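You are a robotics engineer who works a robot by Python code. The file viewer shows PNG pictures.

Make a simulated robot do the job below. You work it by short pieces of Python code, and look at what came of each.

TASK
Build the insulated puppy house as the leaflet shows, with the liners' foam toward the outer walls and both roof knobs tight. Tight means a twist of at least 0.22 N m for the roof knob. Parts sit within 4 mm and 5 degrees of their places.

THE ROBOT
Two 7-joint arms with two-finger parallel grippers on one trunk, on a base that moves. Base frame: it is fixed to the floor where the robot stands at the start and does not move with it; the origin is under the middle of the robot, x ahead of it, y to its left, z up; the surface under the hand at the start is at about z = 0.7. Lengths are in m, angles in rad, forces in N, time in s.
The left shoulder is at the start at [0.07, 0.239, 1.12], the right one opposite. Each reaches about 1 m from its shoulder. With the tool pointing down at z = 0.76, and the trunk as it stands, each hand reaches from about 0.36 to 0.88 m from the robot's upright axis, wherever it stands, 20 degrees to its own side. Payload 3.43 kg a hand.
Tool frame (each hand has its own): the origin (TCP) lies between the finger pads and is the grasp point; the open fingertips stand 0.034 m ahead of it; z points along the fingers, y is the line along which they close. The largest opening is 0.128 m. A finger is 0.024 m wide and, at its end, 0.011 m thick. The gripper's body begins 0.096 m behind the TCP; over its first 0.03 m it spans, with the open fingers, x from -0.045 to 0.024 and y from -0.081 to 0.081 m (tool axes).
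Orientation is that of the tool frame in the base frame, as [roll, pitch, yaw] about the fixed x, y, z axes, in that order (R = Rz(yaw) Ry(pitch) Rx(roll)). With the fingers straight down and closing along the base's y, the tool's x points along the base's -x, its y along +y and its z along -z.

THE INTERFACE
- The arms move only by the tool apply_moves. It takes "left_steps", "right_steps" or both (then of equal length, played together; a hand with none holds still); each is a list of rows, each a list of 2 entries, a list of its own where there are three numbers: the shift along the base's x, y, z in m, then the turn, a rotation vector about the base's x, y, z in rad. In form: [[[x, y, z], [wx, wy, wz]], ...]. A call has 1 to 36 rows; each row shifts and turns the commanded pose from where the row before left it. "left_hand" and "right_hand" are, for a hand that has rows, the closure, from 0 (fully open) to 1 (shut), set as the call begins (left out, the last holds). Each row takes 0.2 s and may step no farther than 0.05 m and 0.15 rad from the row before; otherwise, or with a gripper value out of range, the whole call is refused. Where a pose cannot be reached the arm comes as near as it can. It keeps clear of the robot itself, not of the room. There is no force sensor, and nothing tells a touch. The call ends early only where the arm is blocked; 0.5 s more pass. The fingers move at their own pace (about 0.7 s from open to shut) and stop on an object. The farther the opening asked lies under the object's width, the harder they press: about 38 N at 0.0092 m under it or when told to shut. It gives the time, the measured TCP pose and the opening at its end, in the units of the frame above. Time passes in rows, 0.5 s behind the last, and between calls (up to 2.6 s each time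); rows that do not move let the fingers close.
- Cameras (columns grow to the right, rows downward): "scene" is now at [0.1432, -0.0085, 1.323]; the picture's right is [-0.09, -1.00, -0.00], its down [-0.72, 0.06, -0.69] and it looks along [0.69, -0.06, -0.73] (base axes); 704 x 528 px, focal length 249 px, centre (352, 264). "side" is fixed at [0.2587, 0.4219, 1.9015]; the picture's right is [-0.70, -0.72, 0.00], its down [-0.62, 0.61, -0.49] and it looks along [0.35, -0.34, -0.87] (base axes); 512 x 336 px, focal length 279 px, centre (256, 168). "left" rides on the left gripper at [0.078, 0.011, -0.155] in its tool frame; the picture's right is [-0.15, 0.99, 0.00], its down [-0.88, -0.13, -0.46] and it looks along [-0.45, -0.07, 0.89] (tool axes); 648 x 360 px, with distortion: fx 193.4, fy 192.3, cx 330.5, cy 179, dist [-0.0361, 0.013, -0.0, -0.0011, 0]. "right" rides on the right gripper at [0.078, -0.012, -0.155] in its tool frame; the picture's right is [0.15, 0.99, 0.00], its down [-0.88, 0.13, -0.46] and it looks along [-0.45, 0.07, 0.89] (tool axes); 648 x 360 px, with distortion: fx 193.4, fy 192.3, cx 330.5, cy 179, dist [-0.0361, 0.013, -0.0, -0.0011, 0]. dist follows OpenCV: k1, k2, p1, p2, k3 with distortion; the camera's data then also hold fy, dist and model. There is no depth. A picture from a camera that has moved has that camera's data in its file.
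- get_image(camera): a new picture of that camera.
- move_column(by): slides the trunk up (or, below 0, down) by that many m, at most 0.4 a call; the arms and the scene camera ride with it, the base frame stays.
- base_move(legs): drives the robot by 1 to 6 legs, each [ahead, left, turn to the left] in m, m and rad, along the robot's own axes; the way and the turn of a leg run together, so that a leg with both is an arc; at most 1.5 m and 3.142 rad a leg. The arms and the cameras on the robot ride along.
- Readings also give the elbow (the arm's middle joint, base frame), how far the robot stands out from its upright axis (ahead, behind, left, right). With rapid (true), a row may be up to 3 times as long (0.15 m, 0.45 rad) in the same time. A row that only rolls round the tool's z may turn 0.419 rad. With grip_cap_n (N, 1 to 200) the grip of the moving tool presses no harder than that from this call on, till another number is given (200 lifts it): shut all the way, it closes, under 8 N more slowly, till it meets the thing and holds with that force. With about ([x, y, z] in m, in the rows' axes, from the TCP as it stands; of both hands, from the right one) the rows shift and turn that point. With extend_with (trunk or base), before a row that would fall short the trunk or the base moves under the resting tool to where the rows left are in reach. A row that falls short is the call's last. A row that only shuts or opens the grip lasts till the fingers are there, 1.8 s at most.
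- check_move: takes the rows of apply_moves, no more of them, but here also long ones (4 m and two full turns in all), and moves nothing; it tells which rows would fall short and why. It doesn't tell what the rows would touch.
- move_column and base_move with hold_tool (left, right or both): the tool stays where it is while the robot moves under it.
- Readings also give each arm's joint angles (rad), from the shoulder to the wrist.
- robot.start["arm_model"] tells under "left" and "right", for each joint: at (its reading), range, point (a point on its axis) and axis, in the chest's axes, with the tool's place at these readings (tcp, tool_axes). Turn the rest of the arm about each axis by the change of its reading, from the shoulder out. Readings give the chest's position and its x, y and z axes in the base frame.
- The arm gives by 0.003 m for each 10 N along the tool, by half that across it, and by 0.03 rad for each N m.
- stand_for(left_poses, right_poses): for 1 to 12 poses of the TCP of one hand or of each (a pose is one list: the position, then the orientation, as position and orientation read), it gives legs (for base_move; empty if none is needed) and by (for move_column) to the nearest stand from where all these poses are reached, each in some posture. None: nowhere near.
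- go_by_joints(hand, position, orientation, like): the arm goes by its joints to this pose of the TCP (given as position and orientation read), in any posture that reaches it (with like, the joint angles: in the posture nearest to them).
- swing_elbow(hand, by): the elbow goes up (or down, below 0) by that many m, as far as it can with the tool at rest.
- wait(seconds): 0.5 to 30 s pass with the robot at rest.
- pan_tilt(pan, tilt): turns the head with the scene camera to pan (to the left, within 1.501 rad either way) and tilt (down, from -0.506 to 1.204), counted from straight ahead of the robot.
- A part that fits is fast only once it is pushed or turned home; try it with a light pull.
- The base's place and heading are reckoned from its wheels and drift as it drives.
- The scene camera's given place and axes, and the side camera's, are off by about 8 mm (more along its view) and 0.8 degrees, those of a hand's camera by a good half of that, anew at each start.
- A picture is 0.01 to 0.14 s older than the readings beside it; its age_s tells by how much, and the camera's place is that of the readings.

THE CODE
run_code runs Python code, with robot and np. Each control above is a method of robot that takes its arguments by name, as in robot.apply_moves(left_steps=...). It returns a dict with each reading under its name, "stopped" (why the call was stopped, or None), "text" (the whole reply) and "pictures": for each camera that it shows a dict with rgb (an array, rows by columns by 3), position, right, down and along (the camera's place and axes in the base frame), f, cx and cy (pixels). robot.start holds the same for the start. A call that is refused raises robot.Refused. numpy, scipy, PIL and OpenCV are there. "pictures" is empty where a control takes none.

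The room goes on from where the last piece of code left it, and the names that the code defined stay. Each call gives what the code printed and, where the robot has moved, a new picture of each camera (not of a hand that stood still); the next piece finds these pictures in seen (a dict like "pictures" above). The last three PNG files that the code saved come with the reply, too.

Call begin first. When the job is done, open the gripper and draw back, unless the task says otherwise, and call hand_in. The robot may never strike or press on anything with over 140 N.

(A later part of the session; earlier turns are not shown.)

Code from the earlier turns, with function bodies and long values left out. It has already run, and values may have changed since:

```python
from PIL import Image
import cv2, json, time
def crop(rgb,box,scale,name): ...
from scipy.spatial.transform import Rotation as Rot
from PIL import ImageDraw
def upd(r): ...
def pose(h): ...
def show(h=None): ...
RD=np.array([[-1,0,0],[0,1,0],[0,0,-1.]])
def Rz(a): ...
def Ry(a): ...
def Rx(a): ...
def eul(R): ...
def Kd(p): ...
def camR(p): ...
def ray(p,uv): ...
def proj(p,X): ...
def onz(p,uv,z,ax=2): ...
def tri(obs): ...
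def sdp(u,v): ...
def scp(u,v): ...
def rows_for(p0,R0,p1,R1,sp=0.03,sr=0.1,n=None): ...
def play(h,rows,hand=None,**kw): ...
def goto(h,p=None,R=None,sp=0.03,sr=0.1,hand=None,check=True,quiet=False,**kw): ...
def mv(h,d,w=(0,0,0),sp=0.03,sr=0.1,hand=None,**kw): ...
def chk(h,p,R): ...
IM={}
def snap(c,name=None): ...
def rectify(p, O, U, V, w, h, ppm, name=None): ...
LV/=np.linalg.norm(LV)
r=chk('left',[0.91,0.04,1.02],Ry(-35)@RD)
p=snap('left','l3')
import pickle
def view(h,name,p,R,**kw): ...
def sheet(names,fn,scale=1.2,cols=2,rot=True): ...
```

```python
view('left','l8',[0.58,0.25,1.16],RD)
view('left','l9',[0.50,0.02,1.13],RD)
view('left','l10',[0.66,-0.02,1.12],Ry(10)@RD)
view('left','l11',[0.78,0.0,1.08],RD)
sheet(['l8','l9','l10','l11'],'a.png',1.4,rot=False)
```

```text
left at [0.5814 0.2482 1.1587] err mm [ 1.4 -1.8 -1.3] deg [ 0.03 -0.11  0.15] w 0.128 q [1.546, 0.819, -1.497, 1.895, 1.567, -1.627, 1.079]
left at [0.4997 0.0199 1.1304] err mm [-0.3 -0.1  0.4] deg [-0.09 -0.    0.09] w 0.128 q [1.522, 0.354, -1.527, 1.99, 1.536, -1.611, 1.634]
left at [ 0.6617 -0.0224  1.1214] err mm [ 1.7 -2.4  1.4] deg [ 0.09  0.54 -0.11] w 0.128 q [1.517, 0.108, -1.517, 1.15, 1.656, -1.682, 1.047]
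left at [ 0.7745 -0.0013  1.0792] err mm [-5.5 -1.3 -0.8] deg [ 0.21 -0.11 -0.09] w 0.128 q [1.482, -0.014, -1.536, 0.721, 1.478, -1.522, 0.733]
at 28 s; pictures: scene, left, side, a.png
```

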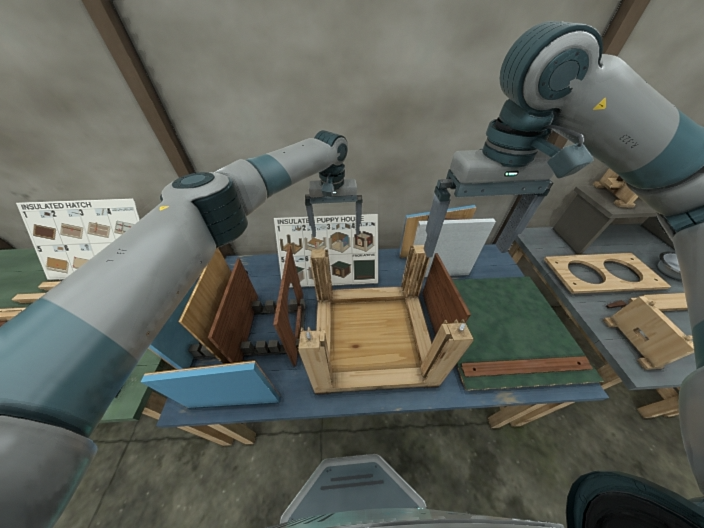

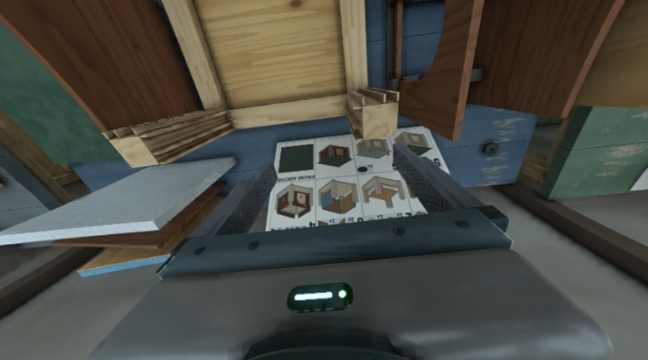

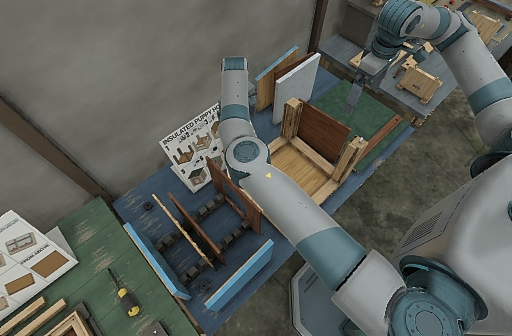

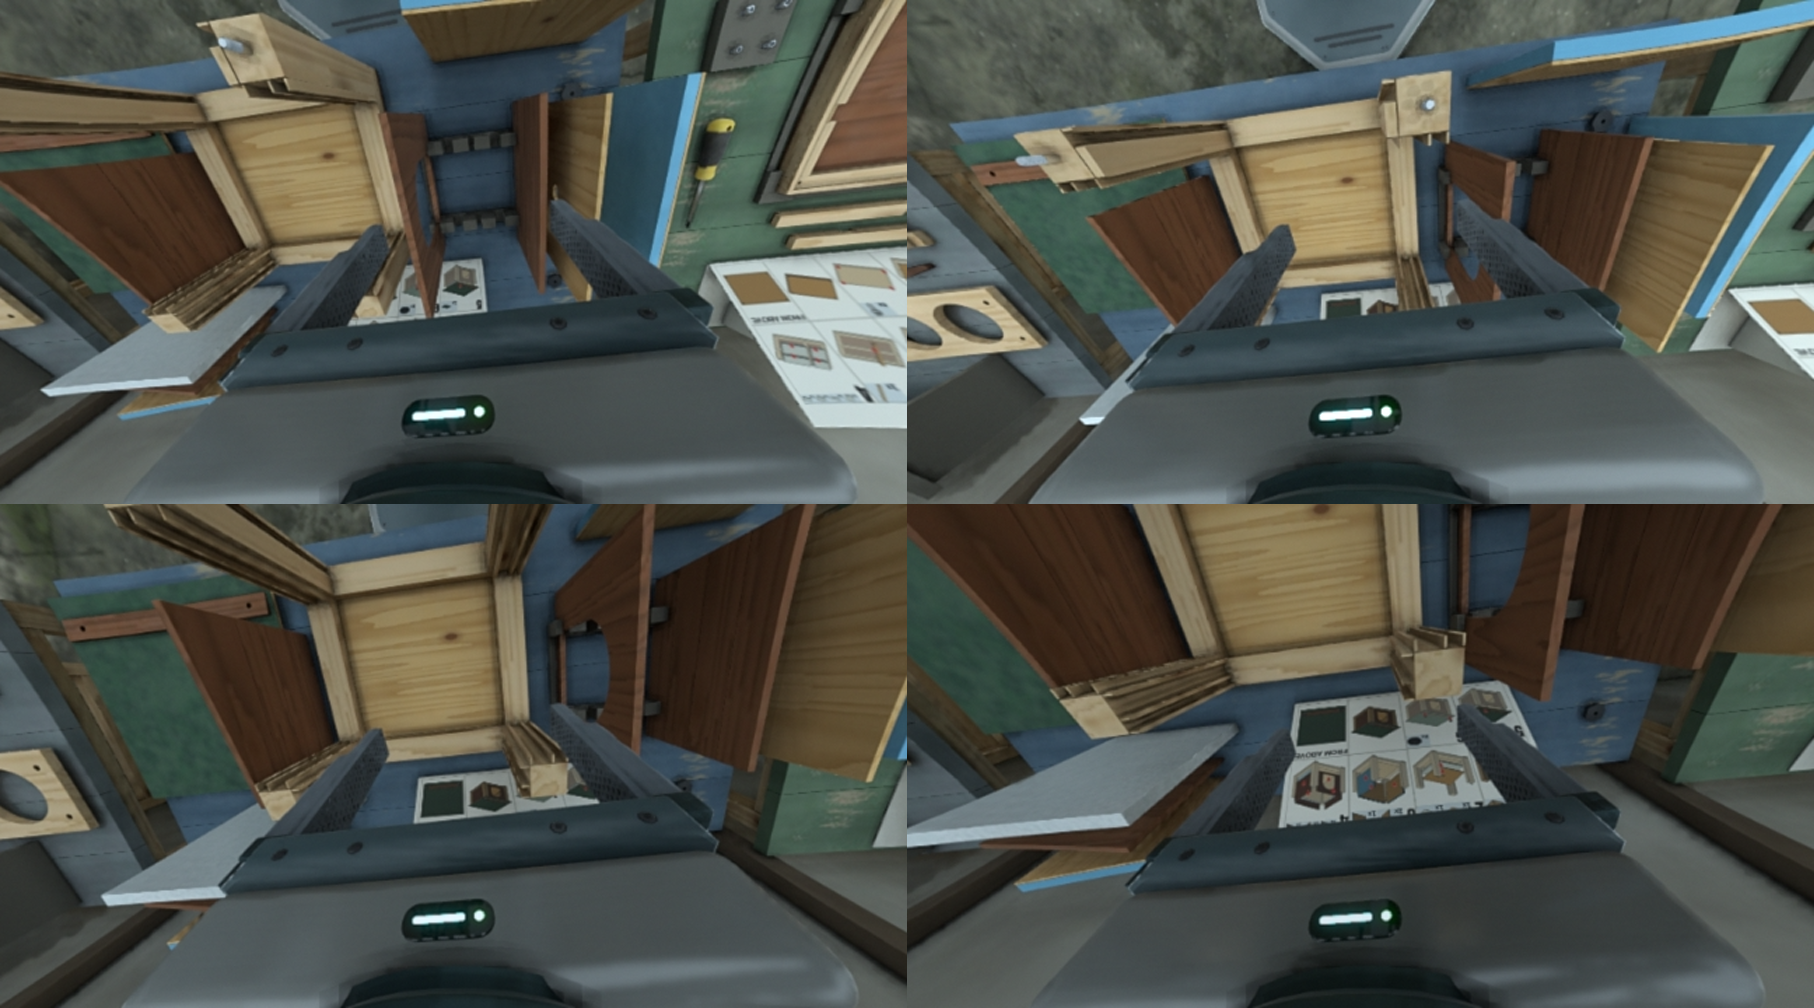

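```python
goto('left',[0.68,0.0,1.15],RD)
view('left','l12',[0.62,0.0,1.15],Rz(-80)@RD)
view('left','l13',[0.58,-0.02,1.15],Rz(-135)@RD)
view('left','l14',[0.60,0.0,1.15],Rz(-35)@RD)
view('left','l15',[0.60,0.0,1.15],Rz(45)@RD)
view('left','l16',[0.60,0.05,1.15],Rz(80)@RD)
view('left','l17',[0.52,0.20,1.15],Rz(20)@RD)
goto('left',[0.50,0.40,1.25],RD,sp=0.045)
sheet(['l12','l13','l14','l15','l16','l17'],'a.png',1.3,rot=False)
```

```text
left at [0.6834 0.0035 1.1485] err mm [ 3.4  3.5 -1.5] deg [-0.09 -0.17 -0.03] w 0.128 q [1.588, 0.199, -1.536, 1.306, 1.573, -1.606, 1.107]
left at [ 0.6201 -0.001   1.1514] err mm [ 0.1 -1.   1.4] deg [ 0.01  0.27 -0.08] w 0.128 q [1.567, 0.253, -1.52, 1.553, 1.566, -1.621, -0.098]
left at [ 0.5798 -0.0224  1.1492] err mm [-0.2 -2.4 -0.8] deg [ 0.19  0.02 -0.25] w 0.128 q [1.567, 0.237, -1.522, 1.667, 1.569, -1.62, -0.93]
left at [0.6017 0.0017 1.1513] err mm [1.7 1.7 1.3] deg [ 0.33 -0.09  0.02] w 0.128 q [1.564, 0.274, -1.511, 1.632, 1.562, -1.63, 0.745]
left at [0.5992 0.0011 1.1485] err mm [-0.8  1.1 -1.5] deg [0.35 0.02 0.18] w 0.128 q [1.56, 0.269, -1.508, 1.632, 1.559, -1.635, 2.15]
left at [0.5989 0.0491 1.15  ] err mm [-1.1 -0.9  0. ] deg [ 0.09 -0.46 -0.15] w 0.128 q [1.545, 0.38, -1.497, 1.712, 1.545, -1.637, 2.724]
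left at [0.521  0.2011 1.1495] err mm [ 1.   1.1 -0.5] deg [-0.09 -0.03  0.26] w 0.128 q [1.506, 0.782, -1.468, 2.093, 1.555, -1.641, 1.662]
left at [0.5022 0.3983 1.2497] err mm [ 2.2 -1.7 -0.3] deg [ 0.26 -0.11 -0.03] w 0.128 q [1.618, 1.187, -1.323, 2.028, 1.712, -1.824, 0.862]
at 49 s; pictures: scene, left, side, a.png
```

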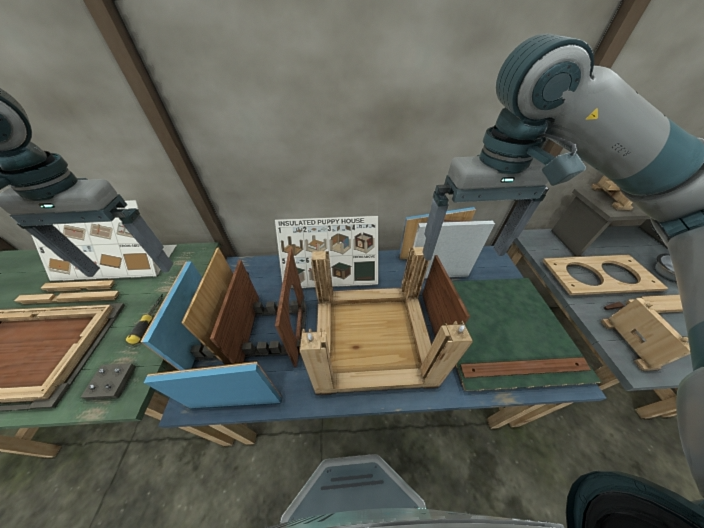

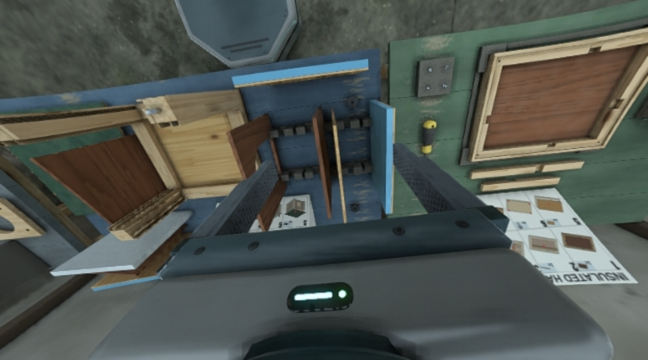

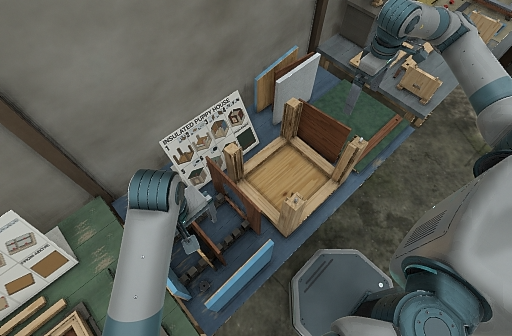

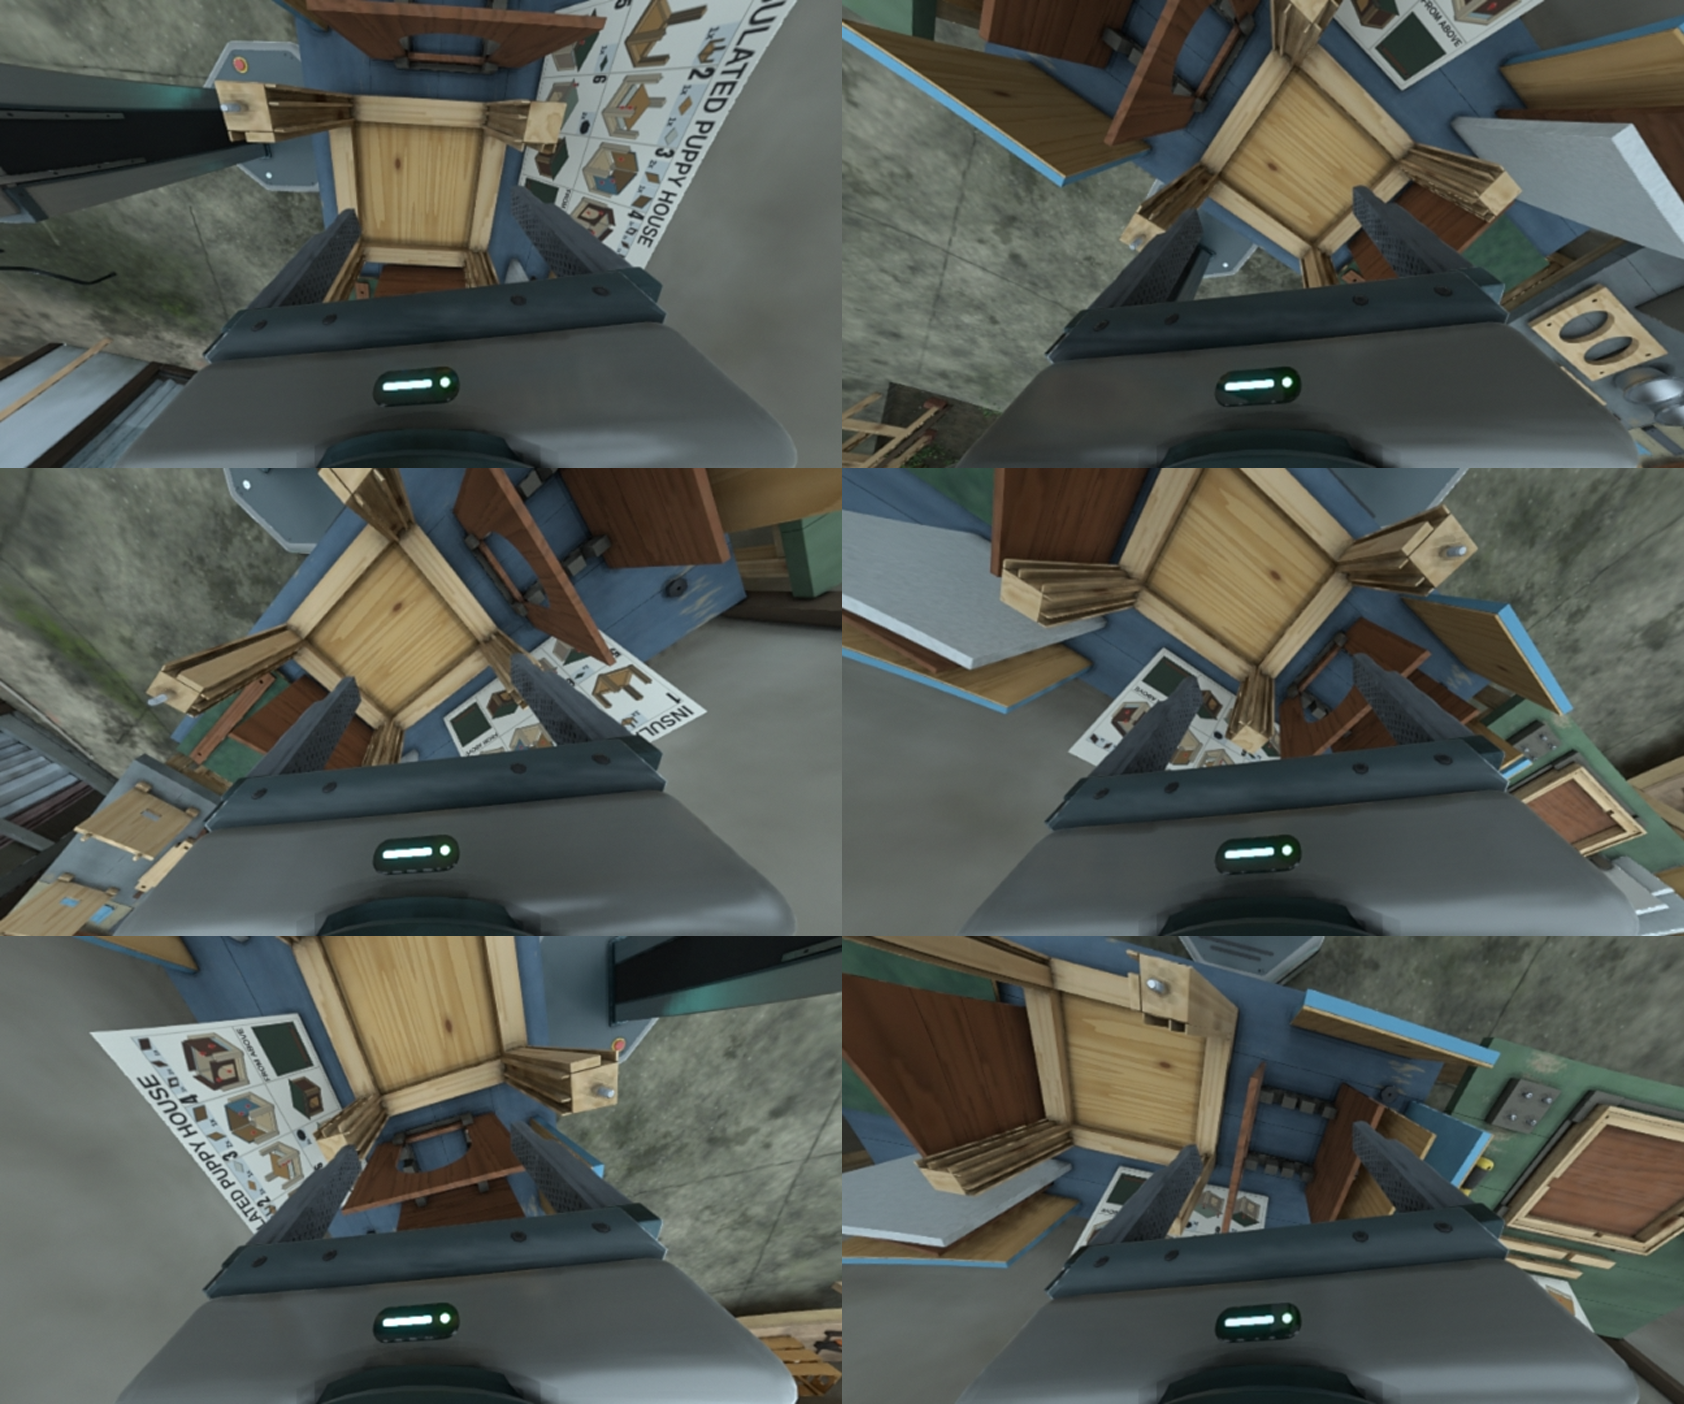

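```python
view('right','r2',[0.50,-0.45,1.14],RD)
view('right','r3',[0.66,-0.50,1.12],RD)
view('right','r4',[0.80,-0.40,1.12],Ry(-10)@RD)
view('right','r5',[0.78,-0.22,1.10],RD)
view('right','r6',[0.62,-0.22,1.14],Ry(10)@RD)
view('right','r7',[0.48,-0.22,1.14],RD)
sheet(['r2','r3','r4','r5','r6','r7'],'a.png',1.3,rot=False)
view('right','r8',[0.60,-0.18,1.15],Rz(40)@RD)
view('right','r9',[0.60,-0.18,1.15],Rz(85)@RD)
view('right','r10',[0.58,-0.15,1.15],Rz(130)@RD)
view('right','r11',[0.60,-0.1,1.15],Rz(10)@RD)
view('right','r12',[0.62,-0.18,1.15],Rz(-45)@RD)
view('right','r13',[0.62,-0.30,1.15],Rz(-80)@RD)
sheet(['r8','r9','r10','r11','r12','r13'],'b.png',1.3,rot=False)
pickle.dump(IM,open('IM.pkl','wb'))
```

```text
right at [ 0.5007 -0.4518  1.1437] err mm [ 0.7 -1.8  3.7] deg [-0.03  0.06  0.03] w 0.1281 q [1.339, 1.288, -1.288, 1.995, -1.607, 1.648, -2.447]
right at [ 0.6598 -0.4967  1.1171] err mm [-0.2  3.3 -2.9] deg [0.26 0.17 0.03] w 0.1281 q [1.375, 0.99, -1.292, 1.356, -1.698, 1.658, -2.798]
right at [ 0.7959 -0.3992  1.1198] err mm [-4.1  0.8 -0.2] deg [-0.2  -0.14 -0.13] w 0.1281 q [1.421, 0.67, -1.297, 1.037, -1.827, 1.496, -2.803]
right at [ 0.7808 -0.2219  1.1003] err mm [ 0.8 -1.9  0.3] deg [ 0.03 -0.06 -0.09] w 0.1281 q [1.426, 0.4, -1.342, 0.986, -1.778, 1.632, -2.574]
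right at [ 0.6194 -0.2212  1.1384] err mm [-0.6 -1.2 -1.6] deg [-0.09 -0.03  0.22] w 0.1281 q [1.466, 0.646, -1.4, 1.59, -1.513, 1.78, -2.194]
right at [ 0.4787 -0.2217  1.1383] err mm [-1.3 -1.7 -1.7] deg [ 0.26 -0.29  0.09] w 0.1281 q [1.422, 0.859, -1.377, 2.231, -1.604, 1.689, -1.78]
right at [ 0.6018 -0.1783  1.1545] err mm [1.8 1.7 4.5] deg [ 0.01 -0.07 -0.09] w 0.1281 q [1.473, 0.641, -1.381, 1.805, -1.621, 1.714, -2.684]
right at [ 0.6029 -0.1794  1.1523] err mm [2.9 0.6 2.3] deg [ -0.32   0.14 -26.87] w 0.1281 q [1.539, 0.648, -1.482, 1.801, -1.581, 1.649, -3.004]
right at [ 0.6029 -0.1793  1.1522] err mm [ 22.9 -29.3   2.2] deg [ -0.37   0.01 -71.87] w 0.1281 q [1.539, 0.648, -1.48, 1.801, -1.581, 1.651, -3.004]
right at [ 0.598  -0.0998  1.1496] err mm [-2.   0.2 -0.4] deg [ 0.02  0.06 -0.23] w 0.1281 q [1.557, 0.492, -1.499, 1.766, -1.573, 1.637, -2.039]
right at [ 0.6199 -0.1809  1.1504] err mm [-0.1 -0.9  0.4] deg [-0.15  0.23  0.05] w 0.1281 q [1.548, 0.634, -1.482, 1.737, -1.578, 1.649, -1.253]
right at [ 0.6209 -0.301   1.1514] err mm [ 0.9 -1.   1.4] deg [-0.16  0.24  0.38] w 0.1281 q [1.524, 0.848, -1.459, 1.733, -1.592, 1.651, -0.867]
at 75 s; pictures: scene, right, side, a.png, b.png
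```

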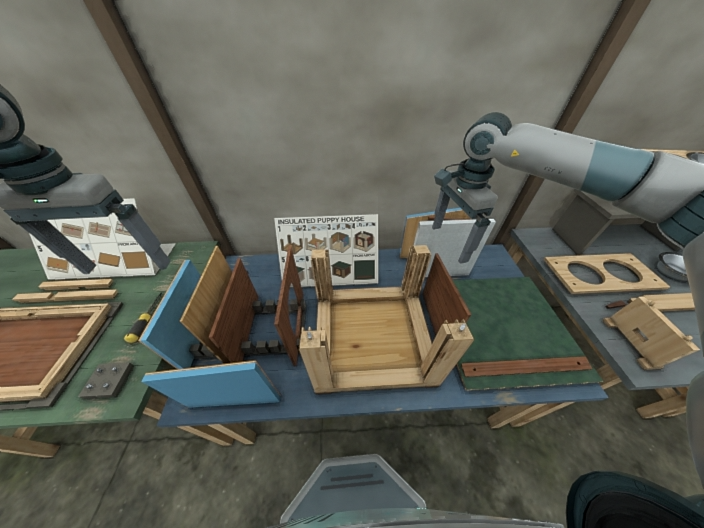

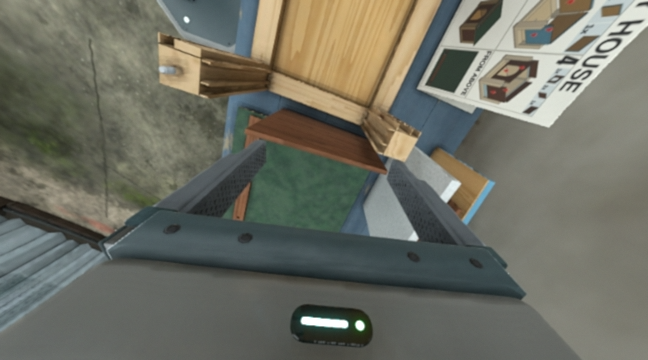

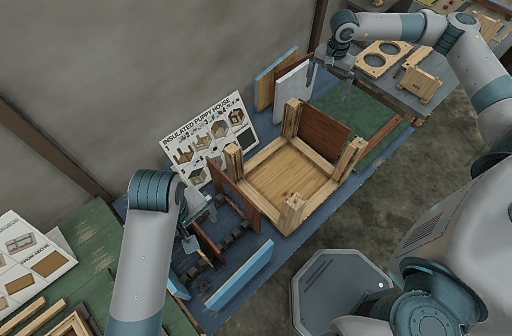

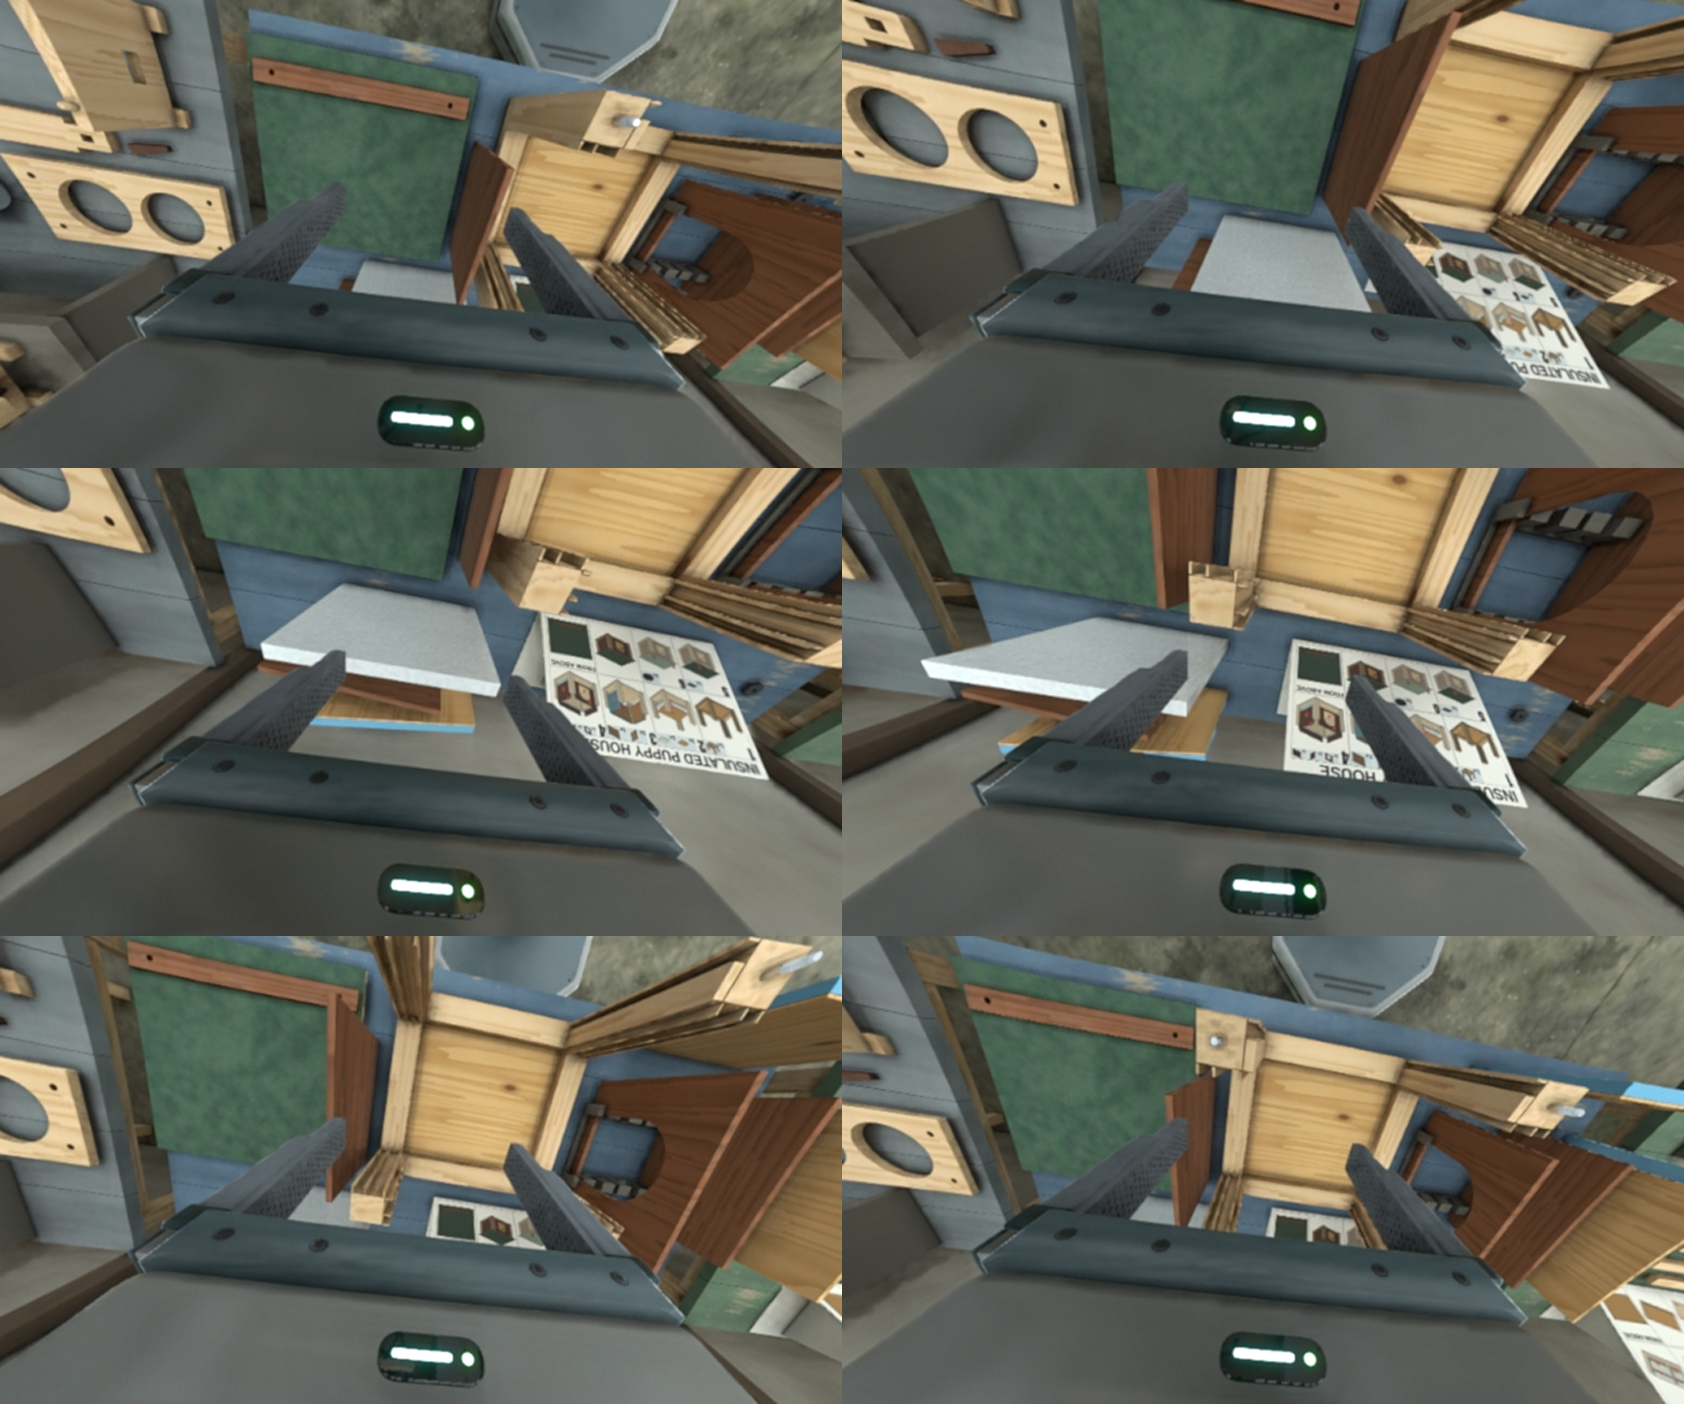

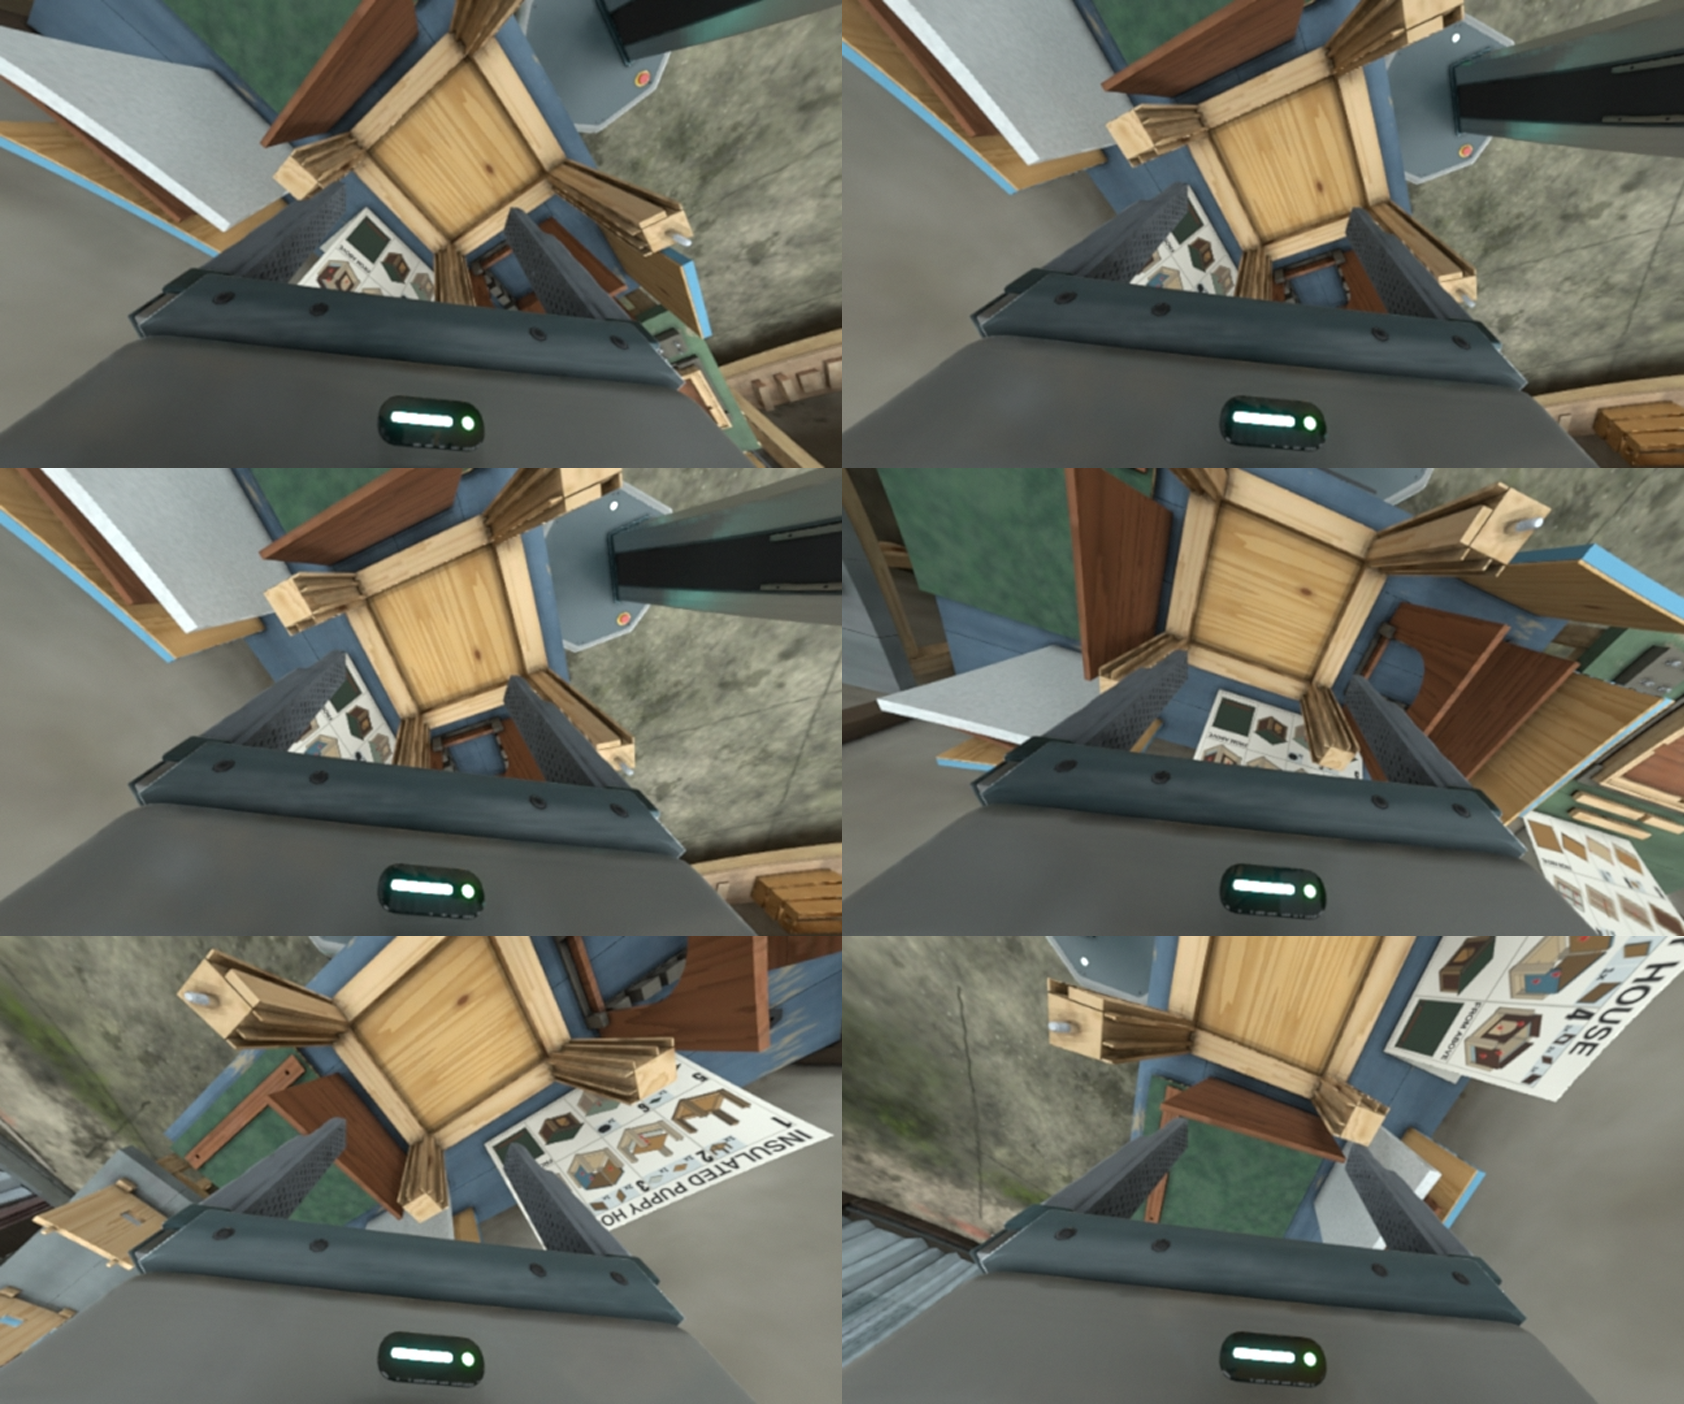

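```python
from scipy.optimize import least_squares
from scipy.sparse import lil_matrix
import itertools
IM['scene2']=seen['scene']; 
def camof(n):
    p=IM[n]; w=p['rgb'].shape[1]
    if w==704: return 'scene'
    if w==512: return 'side'
    return 'left' if n.startswith('l') else 'right'
def gmask(c):
    m=np.full((360,648),255,np.uint8)
    if c=='left': poly=[(60,360),(150,270),(180,232),(262,153),(283,158),(272,205),(262,222),(415,208),(386,160),(390,136),(412,142),(485,200),(515,210),(520,248),(625,335),(630,360)]
    else: poly=[(0,320),(95,262),(98,240),(150,202),(245,135),(272,138),(272,170),(240,212),(400,228),(383,175),(388,152),(410,160),(490,240),(530,280),(535,305),(610,360),(0,360)]
    cv2.fillPoly(m,[np.array(poly,np.int32)],0); return m
sift=cv2.SIFT_create(contrastThreshold=0.015)
FE={}
def feats(n):
    p=IM[n];c=camof(n)
    g=cv2.cvtColor(np.asarray(p['rgb']).astype(np.uint8),cv2.COLOR_RGB2GRAY)
    m=gmask(c) if c in('left','right') else None
    k,d=sift.detectAndCompute(g,m)
    uv=np.array([x.pt for x in k])-0.25
    d=np.sqrt(d/d.sum(1,keepdims=True))
    K,dd=Kd(p)
    nn=cv2.undistortPointsIter(uv[:,None,:],K,dd,None,None,(3,50,1e-9))[:,0]
    FE[n]=(uv,d.astype(np.float32),nn)
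names=list(IM.keys())
for n in names: feats(n)
def rays(n):
    v=np.c_[FE[n][2],np.ones(len(FE[n][2]))]@camR(IM[n]).T
    return v/np.linalg.norm(v,axis=1,keepdims=True)
MT=[]
t0=time.time()
for a,b in itertools.combinations(names,2):
    oa,ob=np.array(IM[a]['position']),np.array(IM[b]['position'])
    if np.linalg.norm(oa-ob)<0.03: continue
    D=FE[a][1]@FE[b][1].T
    j=D.argmax(1); i=np.arange(len(j)); mut=D.argmax(0)[j]==i
    Ds=np.partition(D,-2,axis=1); d1=np.sqrt(np.maximum(2-2*Ds[:,-1],0)); d2=np.sqrt(np.maximum(2-2*Ds[:,-2],1e-9))
    ok=mut&(d1/d2<0.8)
    va,vb=rays(a)[i[ok]],rays(b)[j[ok]]
    for ii,jj,x,y in zip(i[ok],j[ok],va,vb):
        s=np.linalg.lstsq(np.stack([x,-y],1),ob-oa,rcond=None)[0]
        if min(s)<0.08 or max(s)>2.5: continue
        e=np.linalg.norm(oa+s[0]*x-ob-s[1]*y)/np.mean(s)
        if e<0.03 and x@y<0.997: MT.append((a,ii,b,jj))
print(len(MT),time.time()-t0,names)
```

```text
22752 14.784066200256348 ['sc0', 'sd0', 'l0', 'r0', 'scene1', 'right1', 'left1', 'side1', 'l2', 'l3', 'l4', 'l5', 'l6', 'l7', 'l8', 'l9', 'l10', 'l11', 'l12', 'l13', 'l14', 'l15', 'l16', 'l17', 'r2', 'r3', 'r4', 'r5', 'r6', 'r7', 'r8', 'r9', 'r10', 'r11', 'r12', 'r13', 'scene2']
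at 75 s; pictures: none, as the robot has not moved
```

```python
cams=['left','right','scene','side']
ni={n:i for i,n in enumerate(names)}
ia=np.array([ni[m[0]] for m in MT]); ib=np.array([ni[m[2]] for m in MT])
def h1(x): 
    v=np.c_[x,np.ones(len(x))]; return v/np.linalg.norm(v,axis=1,keepdims=True)
na=h1(np.array([FE[m[0]][2][m[1]] for m in MT])); nb=h1(np.array([FE[m[2]][2][m[3]] for m in MT]))
R0s=np.array([camR(IM[n]) for n in names]); o0s=np.array([IM[n]['position'] for n in names],float)
ci=np.array([cams.index(camof(n)) for n in names]); N=len(names)
def unpack(x):
    c=x[:24].reshape(4,6); e=x[24:].reshape(N,6)
    R=R0s@Rot.from_rotvec(c[ci,:3]+e[:,:3]).as_matrix()
    o=o0s+np.einsum('nij,nj->ni',R0s,c[ci,3:]+e[:,3:])
    return R,o
def epi(x):
    R,o=unpack(x)
    va=np.einsum('nij,nj->ni',R[ia],na); vb=np.einsum('nij,nj->ni',R[ib],nb)
    b=o[ib]-o[ia]; b/=np.linalg.norm(b,axis=1,keepdims=True)
    ca=np.cross(b,va); cb=np.cross(b,vb)
    return np.einsum('ni,ni->n',ca,vb)/np.sqrt((ca**2).sum(1)+(cb**2).sum(1))*200
sig=np.r_[np.tile([.006]*3+[.004]*3,2),np.tile([.012]*3+[.008]*3,2),np.tile([.002]*3+[.0005]*3,N)]
x=np.zeros(24+6*N)
for it,s in enumerate([3,2,1,.6,.4,.3,.3,.3,.3,.3]):
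    r0=epi(x); J=np.zeros((len(r0),len(x)))
    for k in range(len(x)):
        xx=x.copy();xx[k]+=1e-6;J[:,k]=(epi(xx)-r0)/1e-6
    w=1/(1+(r0/s)**2)**2/(0.3**2)/6
    H=J.T@(J*w[:,None])+np.diag(1/sig**2); g=J.T@(w*r0)+x/sig**2
    x=x-np.linalg.solve(H,g)
    print(it,np.median(abs(epi(x))))
C=np.sqrt(np.diag(np.linalg.inv(H)))
for k,c in enumerate(cams): print(c,'rot deg',np.degrees(x[6*k:6*k+3]),'pos mm',x[6*k+3:6*k+6]*1000,'sd',np.degrees(C[6*k:6*k+3]),C[6*k+3:6*k+6]*1000)
e=x[24:].reshape(N,6)
for n,ee in zip(names,e): print(n,np.round(np.degrees(ee[:3]),2),np.round(ee[3:]*1000,1))
```

```text
0 0.18955326619877727
1 0.1435082722216529
2 0.1394959787056167
3 0.1391263005416722
4 0.13844518596169003
5 0.13900542706655575
6 0.13921278520633
7 0.13913363709847024
8 0.13919944245254132
9 0.13940110980488468
left rot deg [ 0.1624 -0.5569 -0.3212] pos mm [ 0.4777  3.9647 -6.8912] sd [0.0459 0.0443 0.0486] [0.3547 0.6427 0.9139]
right rot deg [-0.0138 -0.4252 -0.2208] pos mm [3.1969 4.1623 3.6395] sd [0.0493 0.046  0.0517] [0.3824 0.625  0.9604]
scene rot deg [-0.2951 -0.7584 -0.0173] pos mm [1.7818 6.5514 9.4996] sd [0.0907 0.0811 0.0791] [0.8234 1.3046 0.9896]
side rot deg [-0.1343  0.1452  0.0848] pos mm [ 4.7137 -1.4753  7.0116] sd [0.1258 0.1185 0.1022] [2.1307 2.3857 1.7786]
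sc0 [-0.   -0.02 -0.01] [-0.1  0.1 -0. ]
sd0 [-0.    0.   -0.01] [-0. -0.  0.]
l0 [-0.03 -0.07 -0.04] [-0.3 -0.   0. ]
r0 [-0.05 -0.01 -0.02] [-0.3  0.3  0.3]
scene1 [ 0.   -0.01  0.  ] [ 0. -0. -0.]
right1 [-0.01  0.02  0.02] [ 0.1 -0.3  0.1]
left1 [-0.01 -0.02 -0.02] [0.  0.  0.3]
side1 [-0.    0.    0.01] [ 0. -0.  0.]
l2 [-0.05  0.05  0.04] [ 0.2  0.3 -0.1]
l3 [ 0.07 -0.03  0.03] [-0.1 -0.1 -0.2]
l4 [ 0.    0.06 -0.04] [0.1 0.  0. ]
l5 [-0.02  0.01 -0.04] [ 0.   0.1 -0.2]
l6 [-0.04 -0.04  0.01] [ 0.   0.1 -0.2]
l7 [-0.03  0.05  0.04] [ 0.1  0.1 -0.1]
l8 [ 0.   -0.04 -0.04] [-0.   0.  -0.2]
l9 [0.03 0.05 0.03] [0.2 0.1 0.2]
l10 [ 0.02  0.05 -0.01] [ 0.4 -0.1  0.4]
l11 [-0.06 -0.01 -0.07] [-0.   0.1 -0.1]
l12 [ 0.14  0.05 -0.02] [-0.2 -0.3  0.1]
l13 [-0.11 -0.05 -0.  ] [-0.1  0.2 -0. ]
l14 [ 0.03 -0.09  0.03] [-0.2 -0.   0. ]
l15 [-0.03  0.02  0.01] [ 0.2  0.1 -0. ]
l16 [ 0.03 -0.05 -0.05] [-0.6 -0.1 -0.1]
l17 [0.08 0.   0.09] [ 0.2 -0.3  0.1]
r2 [-0.1  -0.05  0.1 ] [-0.   0.1  0.1]
r3 [ 0.18 -0.05 -0.04] [ 0.  -0.4 -0. ]
r4 [0.04 0.   0.05] [-0.  0.  0.]
r5 [-0.06 -0.04 -0.06] [-0.1  0.2 -0.2]
r6 [ 0.01 -0.05 -0.05] [ 0.1 -0.  -0.5]
r7 [-0.02  0.   -0.01] [-0.1  0.2 -0.2]
r8 [0.07 0.05 0.02] [-0.1 -0.2  0.5]
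r9 [0.06 0.07 0.01] [ 0.2 -0.2  0.1]
r10 [0.06 0.07 0.02] [ 0.3 -0.2  0.1]
r11 [-0.04 -0.04 -0.01] [-0.   0.2  0. ]
r12 [-0.14  0.01 -0.01] [-0.2  0.3 -0.1]
r13 [ 0.   -0.01 -0.03] [ 0.2  0.1 -0.2]
scene2 [-0.01  0.    0.  ] [ 0.  -0.   0.1]
at 75 s; pictures: none, as the robot has not moved
```

```python
CAL={c:x[6*k:6*k+6].copy() for k,c in enumerate(cams)}
Rb,ob=unpack(x)
def withpose(p,R,o):
    q=dict(p); q['position']=np.array(o); q['right'],q['down'],q['along']=R[:,0],R[:,1],R[:,2]; q['cor']=True; return q
def cor(p,c):
    if p.get('cor'): return p
    R=camR(p); return withpose(p,R@Rot.from_rotvec(CAL[c][:3]).as_matrix(),np.array(p['position'])+R@CAL[c][3:])
RAW=dict(IM)
for n in names: IM[n]=withpose(RAW[n],Rb[ni[n]],ob[ni[n]])
def snap(c,name=None):
    r=robot.get_image(camera=c); p=cor(r['pictures'][c],c)
    if c in('left','right'): p['tcp']=pose(c)
    if name: IM[name]=p
    return p
from PIL import ImageFont
try: FONT=ImageFont.load_default(size=13)
except: FONT=ImageFont.load_default()
def G(n): return IM[n] if isinstance(n,str) else n
def plane(n,O,U,V,ur,vr,ppm,tick=0.01,label='',gain=1.0,grid=False):
    # picture of the plane O+u*U+v*V ; u from ur[0] (left) to ur[1] (right), v from vr[0] (top) to vr[1] (bottom)
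    U=np.array(U,float);V=np.array(V,float);su=np.sign(ur[1]-ur[0]);sv=np.sign(vr[1]-vr[0])
    a=rectify(G(n),np.array(O)+U*ur[0]+V*vr[0],U*su,V*sv,abs(ur[1]-ur[0]),abs(vr[1]-vr[0]),ppm)
    a=np.clip(a.astype(float)*gain,0,255).astype(np.uint8)
    im=Image.fromarray(a);d=ImageDraw.Draw(im)
    us=np.arange(np.ceil(min(ur)/tick-1e-6),np.floor(max(ur)/tick+1e-6)+1)*tick
    vs=np.arange(np.ceil(min(vr)/tick-1e-6),np.floor(max(vr)/tick+1e-6)+1)*tick
    for u in us:
        px=abs(u-ur[0])*ppm; d.line([(px,0),(px,8)],fill=(255,255,0)); d.text((px+2,8),'%d'%round(u*1000),fill=(255,255,0),font=FONT)
        for v in vs:
            py=abs(v-vr[0])*ppm; d.line([(px-2,py),(px+2,py)],fill=(0,255,255)); d.line([(px,py-2),(px,py+2)],fill=(0,255,255))
    for v in vs:
        py=abs(v-vr[0])*ppm; d.line([(0,py),(8,py)],fill=(255,255,0)); d.text((9,py-6),'%d'%round(v*1000),fill=(255,255,0),font=FONT)
    d.text((50,im.height-18),(n if isinstance(n,str) else '')+' '+label,fill=(255,0,255),font=FONT)
    return np.array(im)
def top(n,z,xr,yr,ppm,tick=0.01,**kw):
    return plane(n,[0,0,z],[0,1,0],[1,0,0],(max(yr),min(yr)),(max(xr),min(xr)),ppm,tick,label='z=%.4f'%z,**kw)
def tile(ims,fn,cols=3):
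    h=max(i.shape[0] for i in ims);w=max(i.shape[1] for i in ims)
    ims=[np.pad(i,((0,h-i.shape[0]+3),(0,w-i.shape[1]+3),(0,0))) for i in ims]
    while len(ims)%cols: ims.append(np.zeros_like(ims[0]))
    Image.fromarray(np.vstack([np.hstack(ims[i:i+cols]) for i in range(0,len(ims),cols)])).save(fn)
print(tri([(IM['l9'],((1429-907)/1.4,103/1.4)),(IM['l8'],(222/1.4,43/1.4)),(IM['l17'],((1153-842)/1.3,(984-936)/1.3))]))
tile([top(n,1.035,(0.38,0.50),(0.01,0.13),4500) for n in ['l9','l8','l17','l12','l15','l16']],'a.png')
tile([top(n,1.035,(0.37,0.49),(-0.34,-0.22),4500) for n in ['r0','r7','r2','r13','r12','l9']],'b.png')
```

```text
(array([0.4219, 0.0727, 1.0555]), [[0.1, 1.0], [0.9, -0.9], [-1.3, -0.5]])
at 75 s; pictures: a.png, b.png
```

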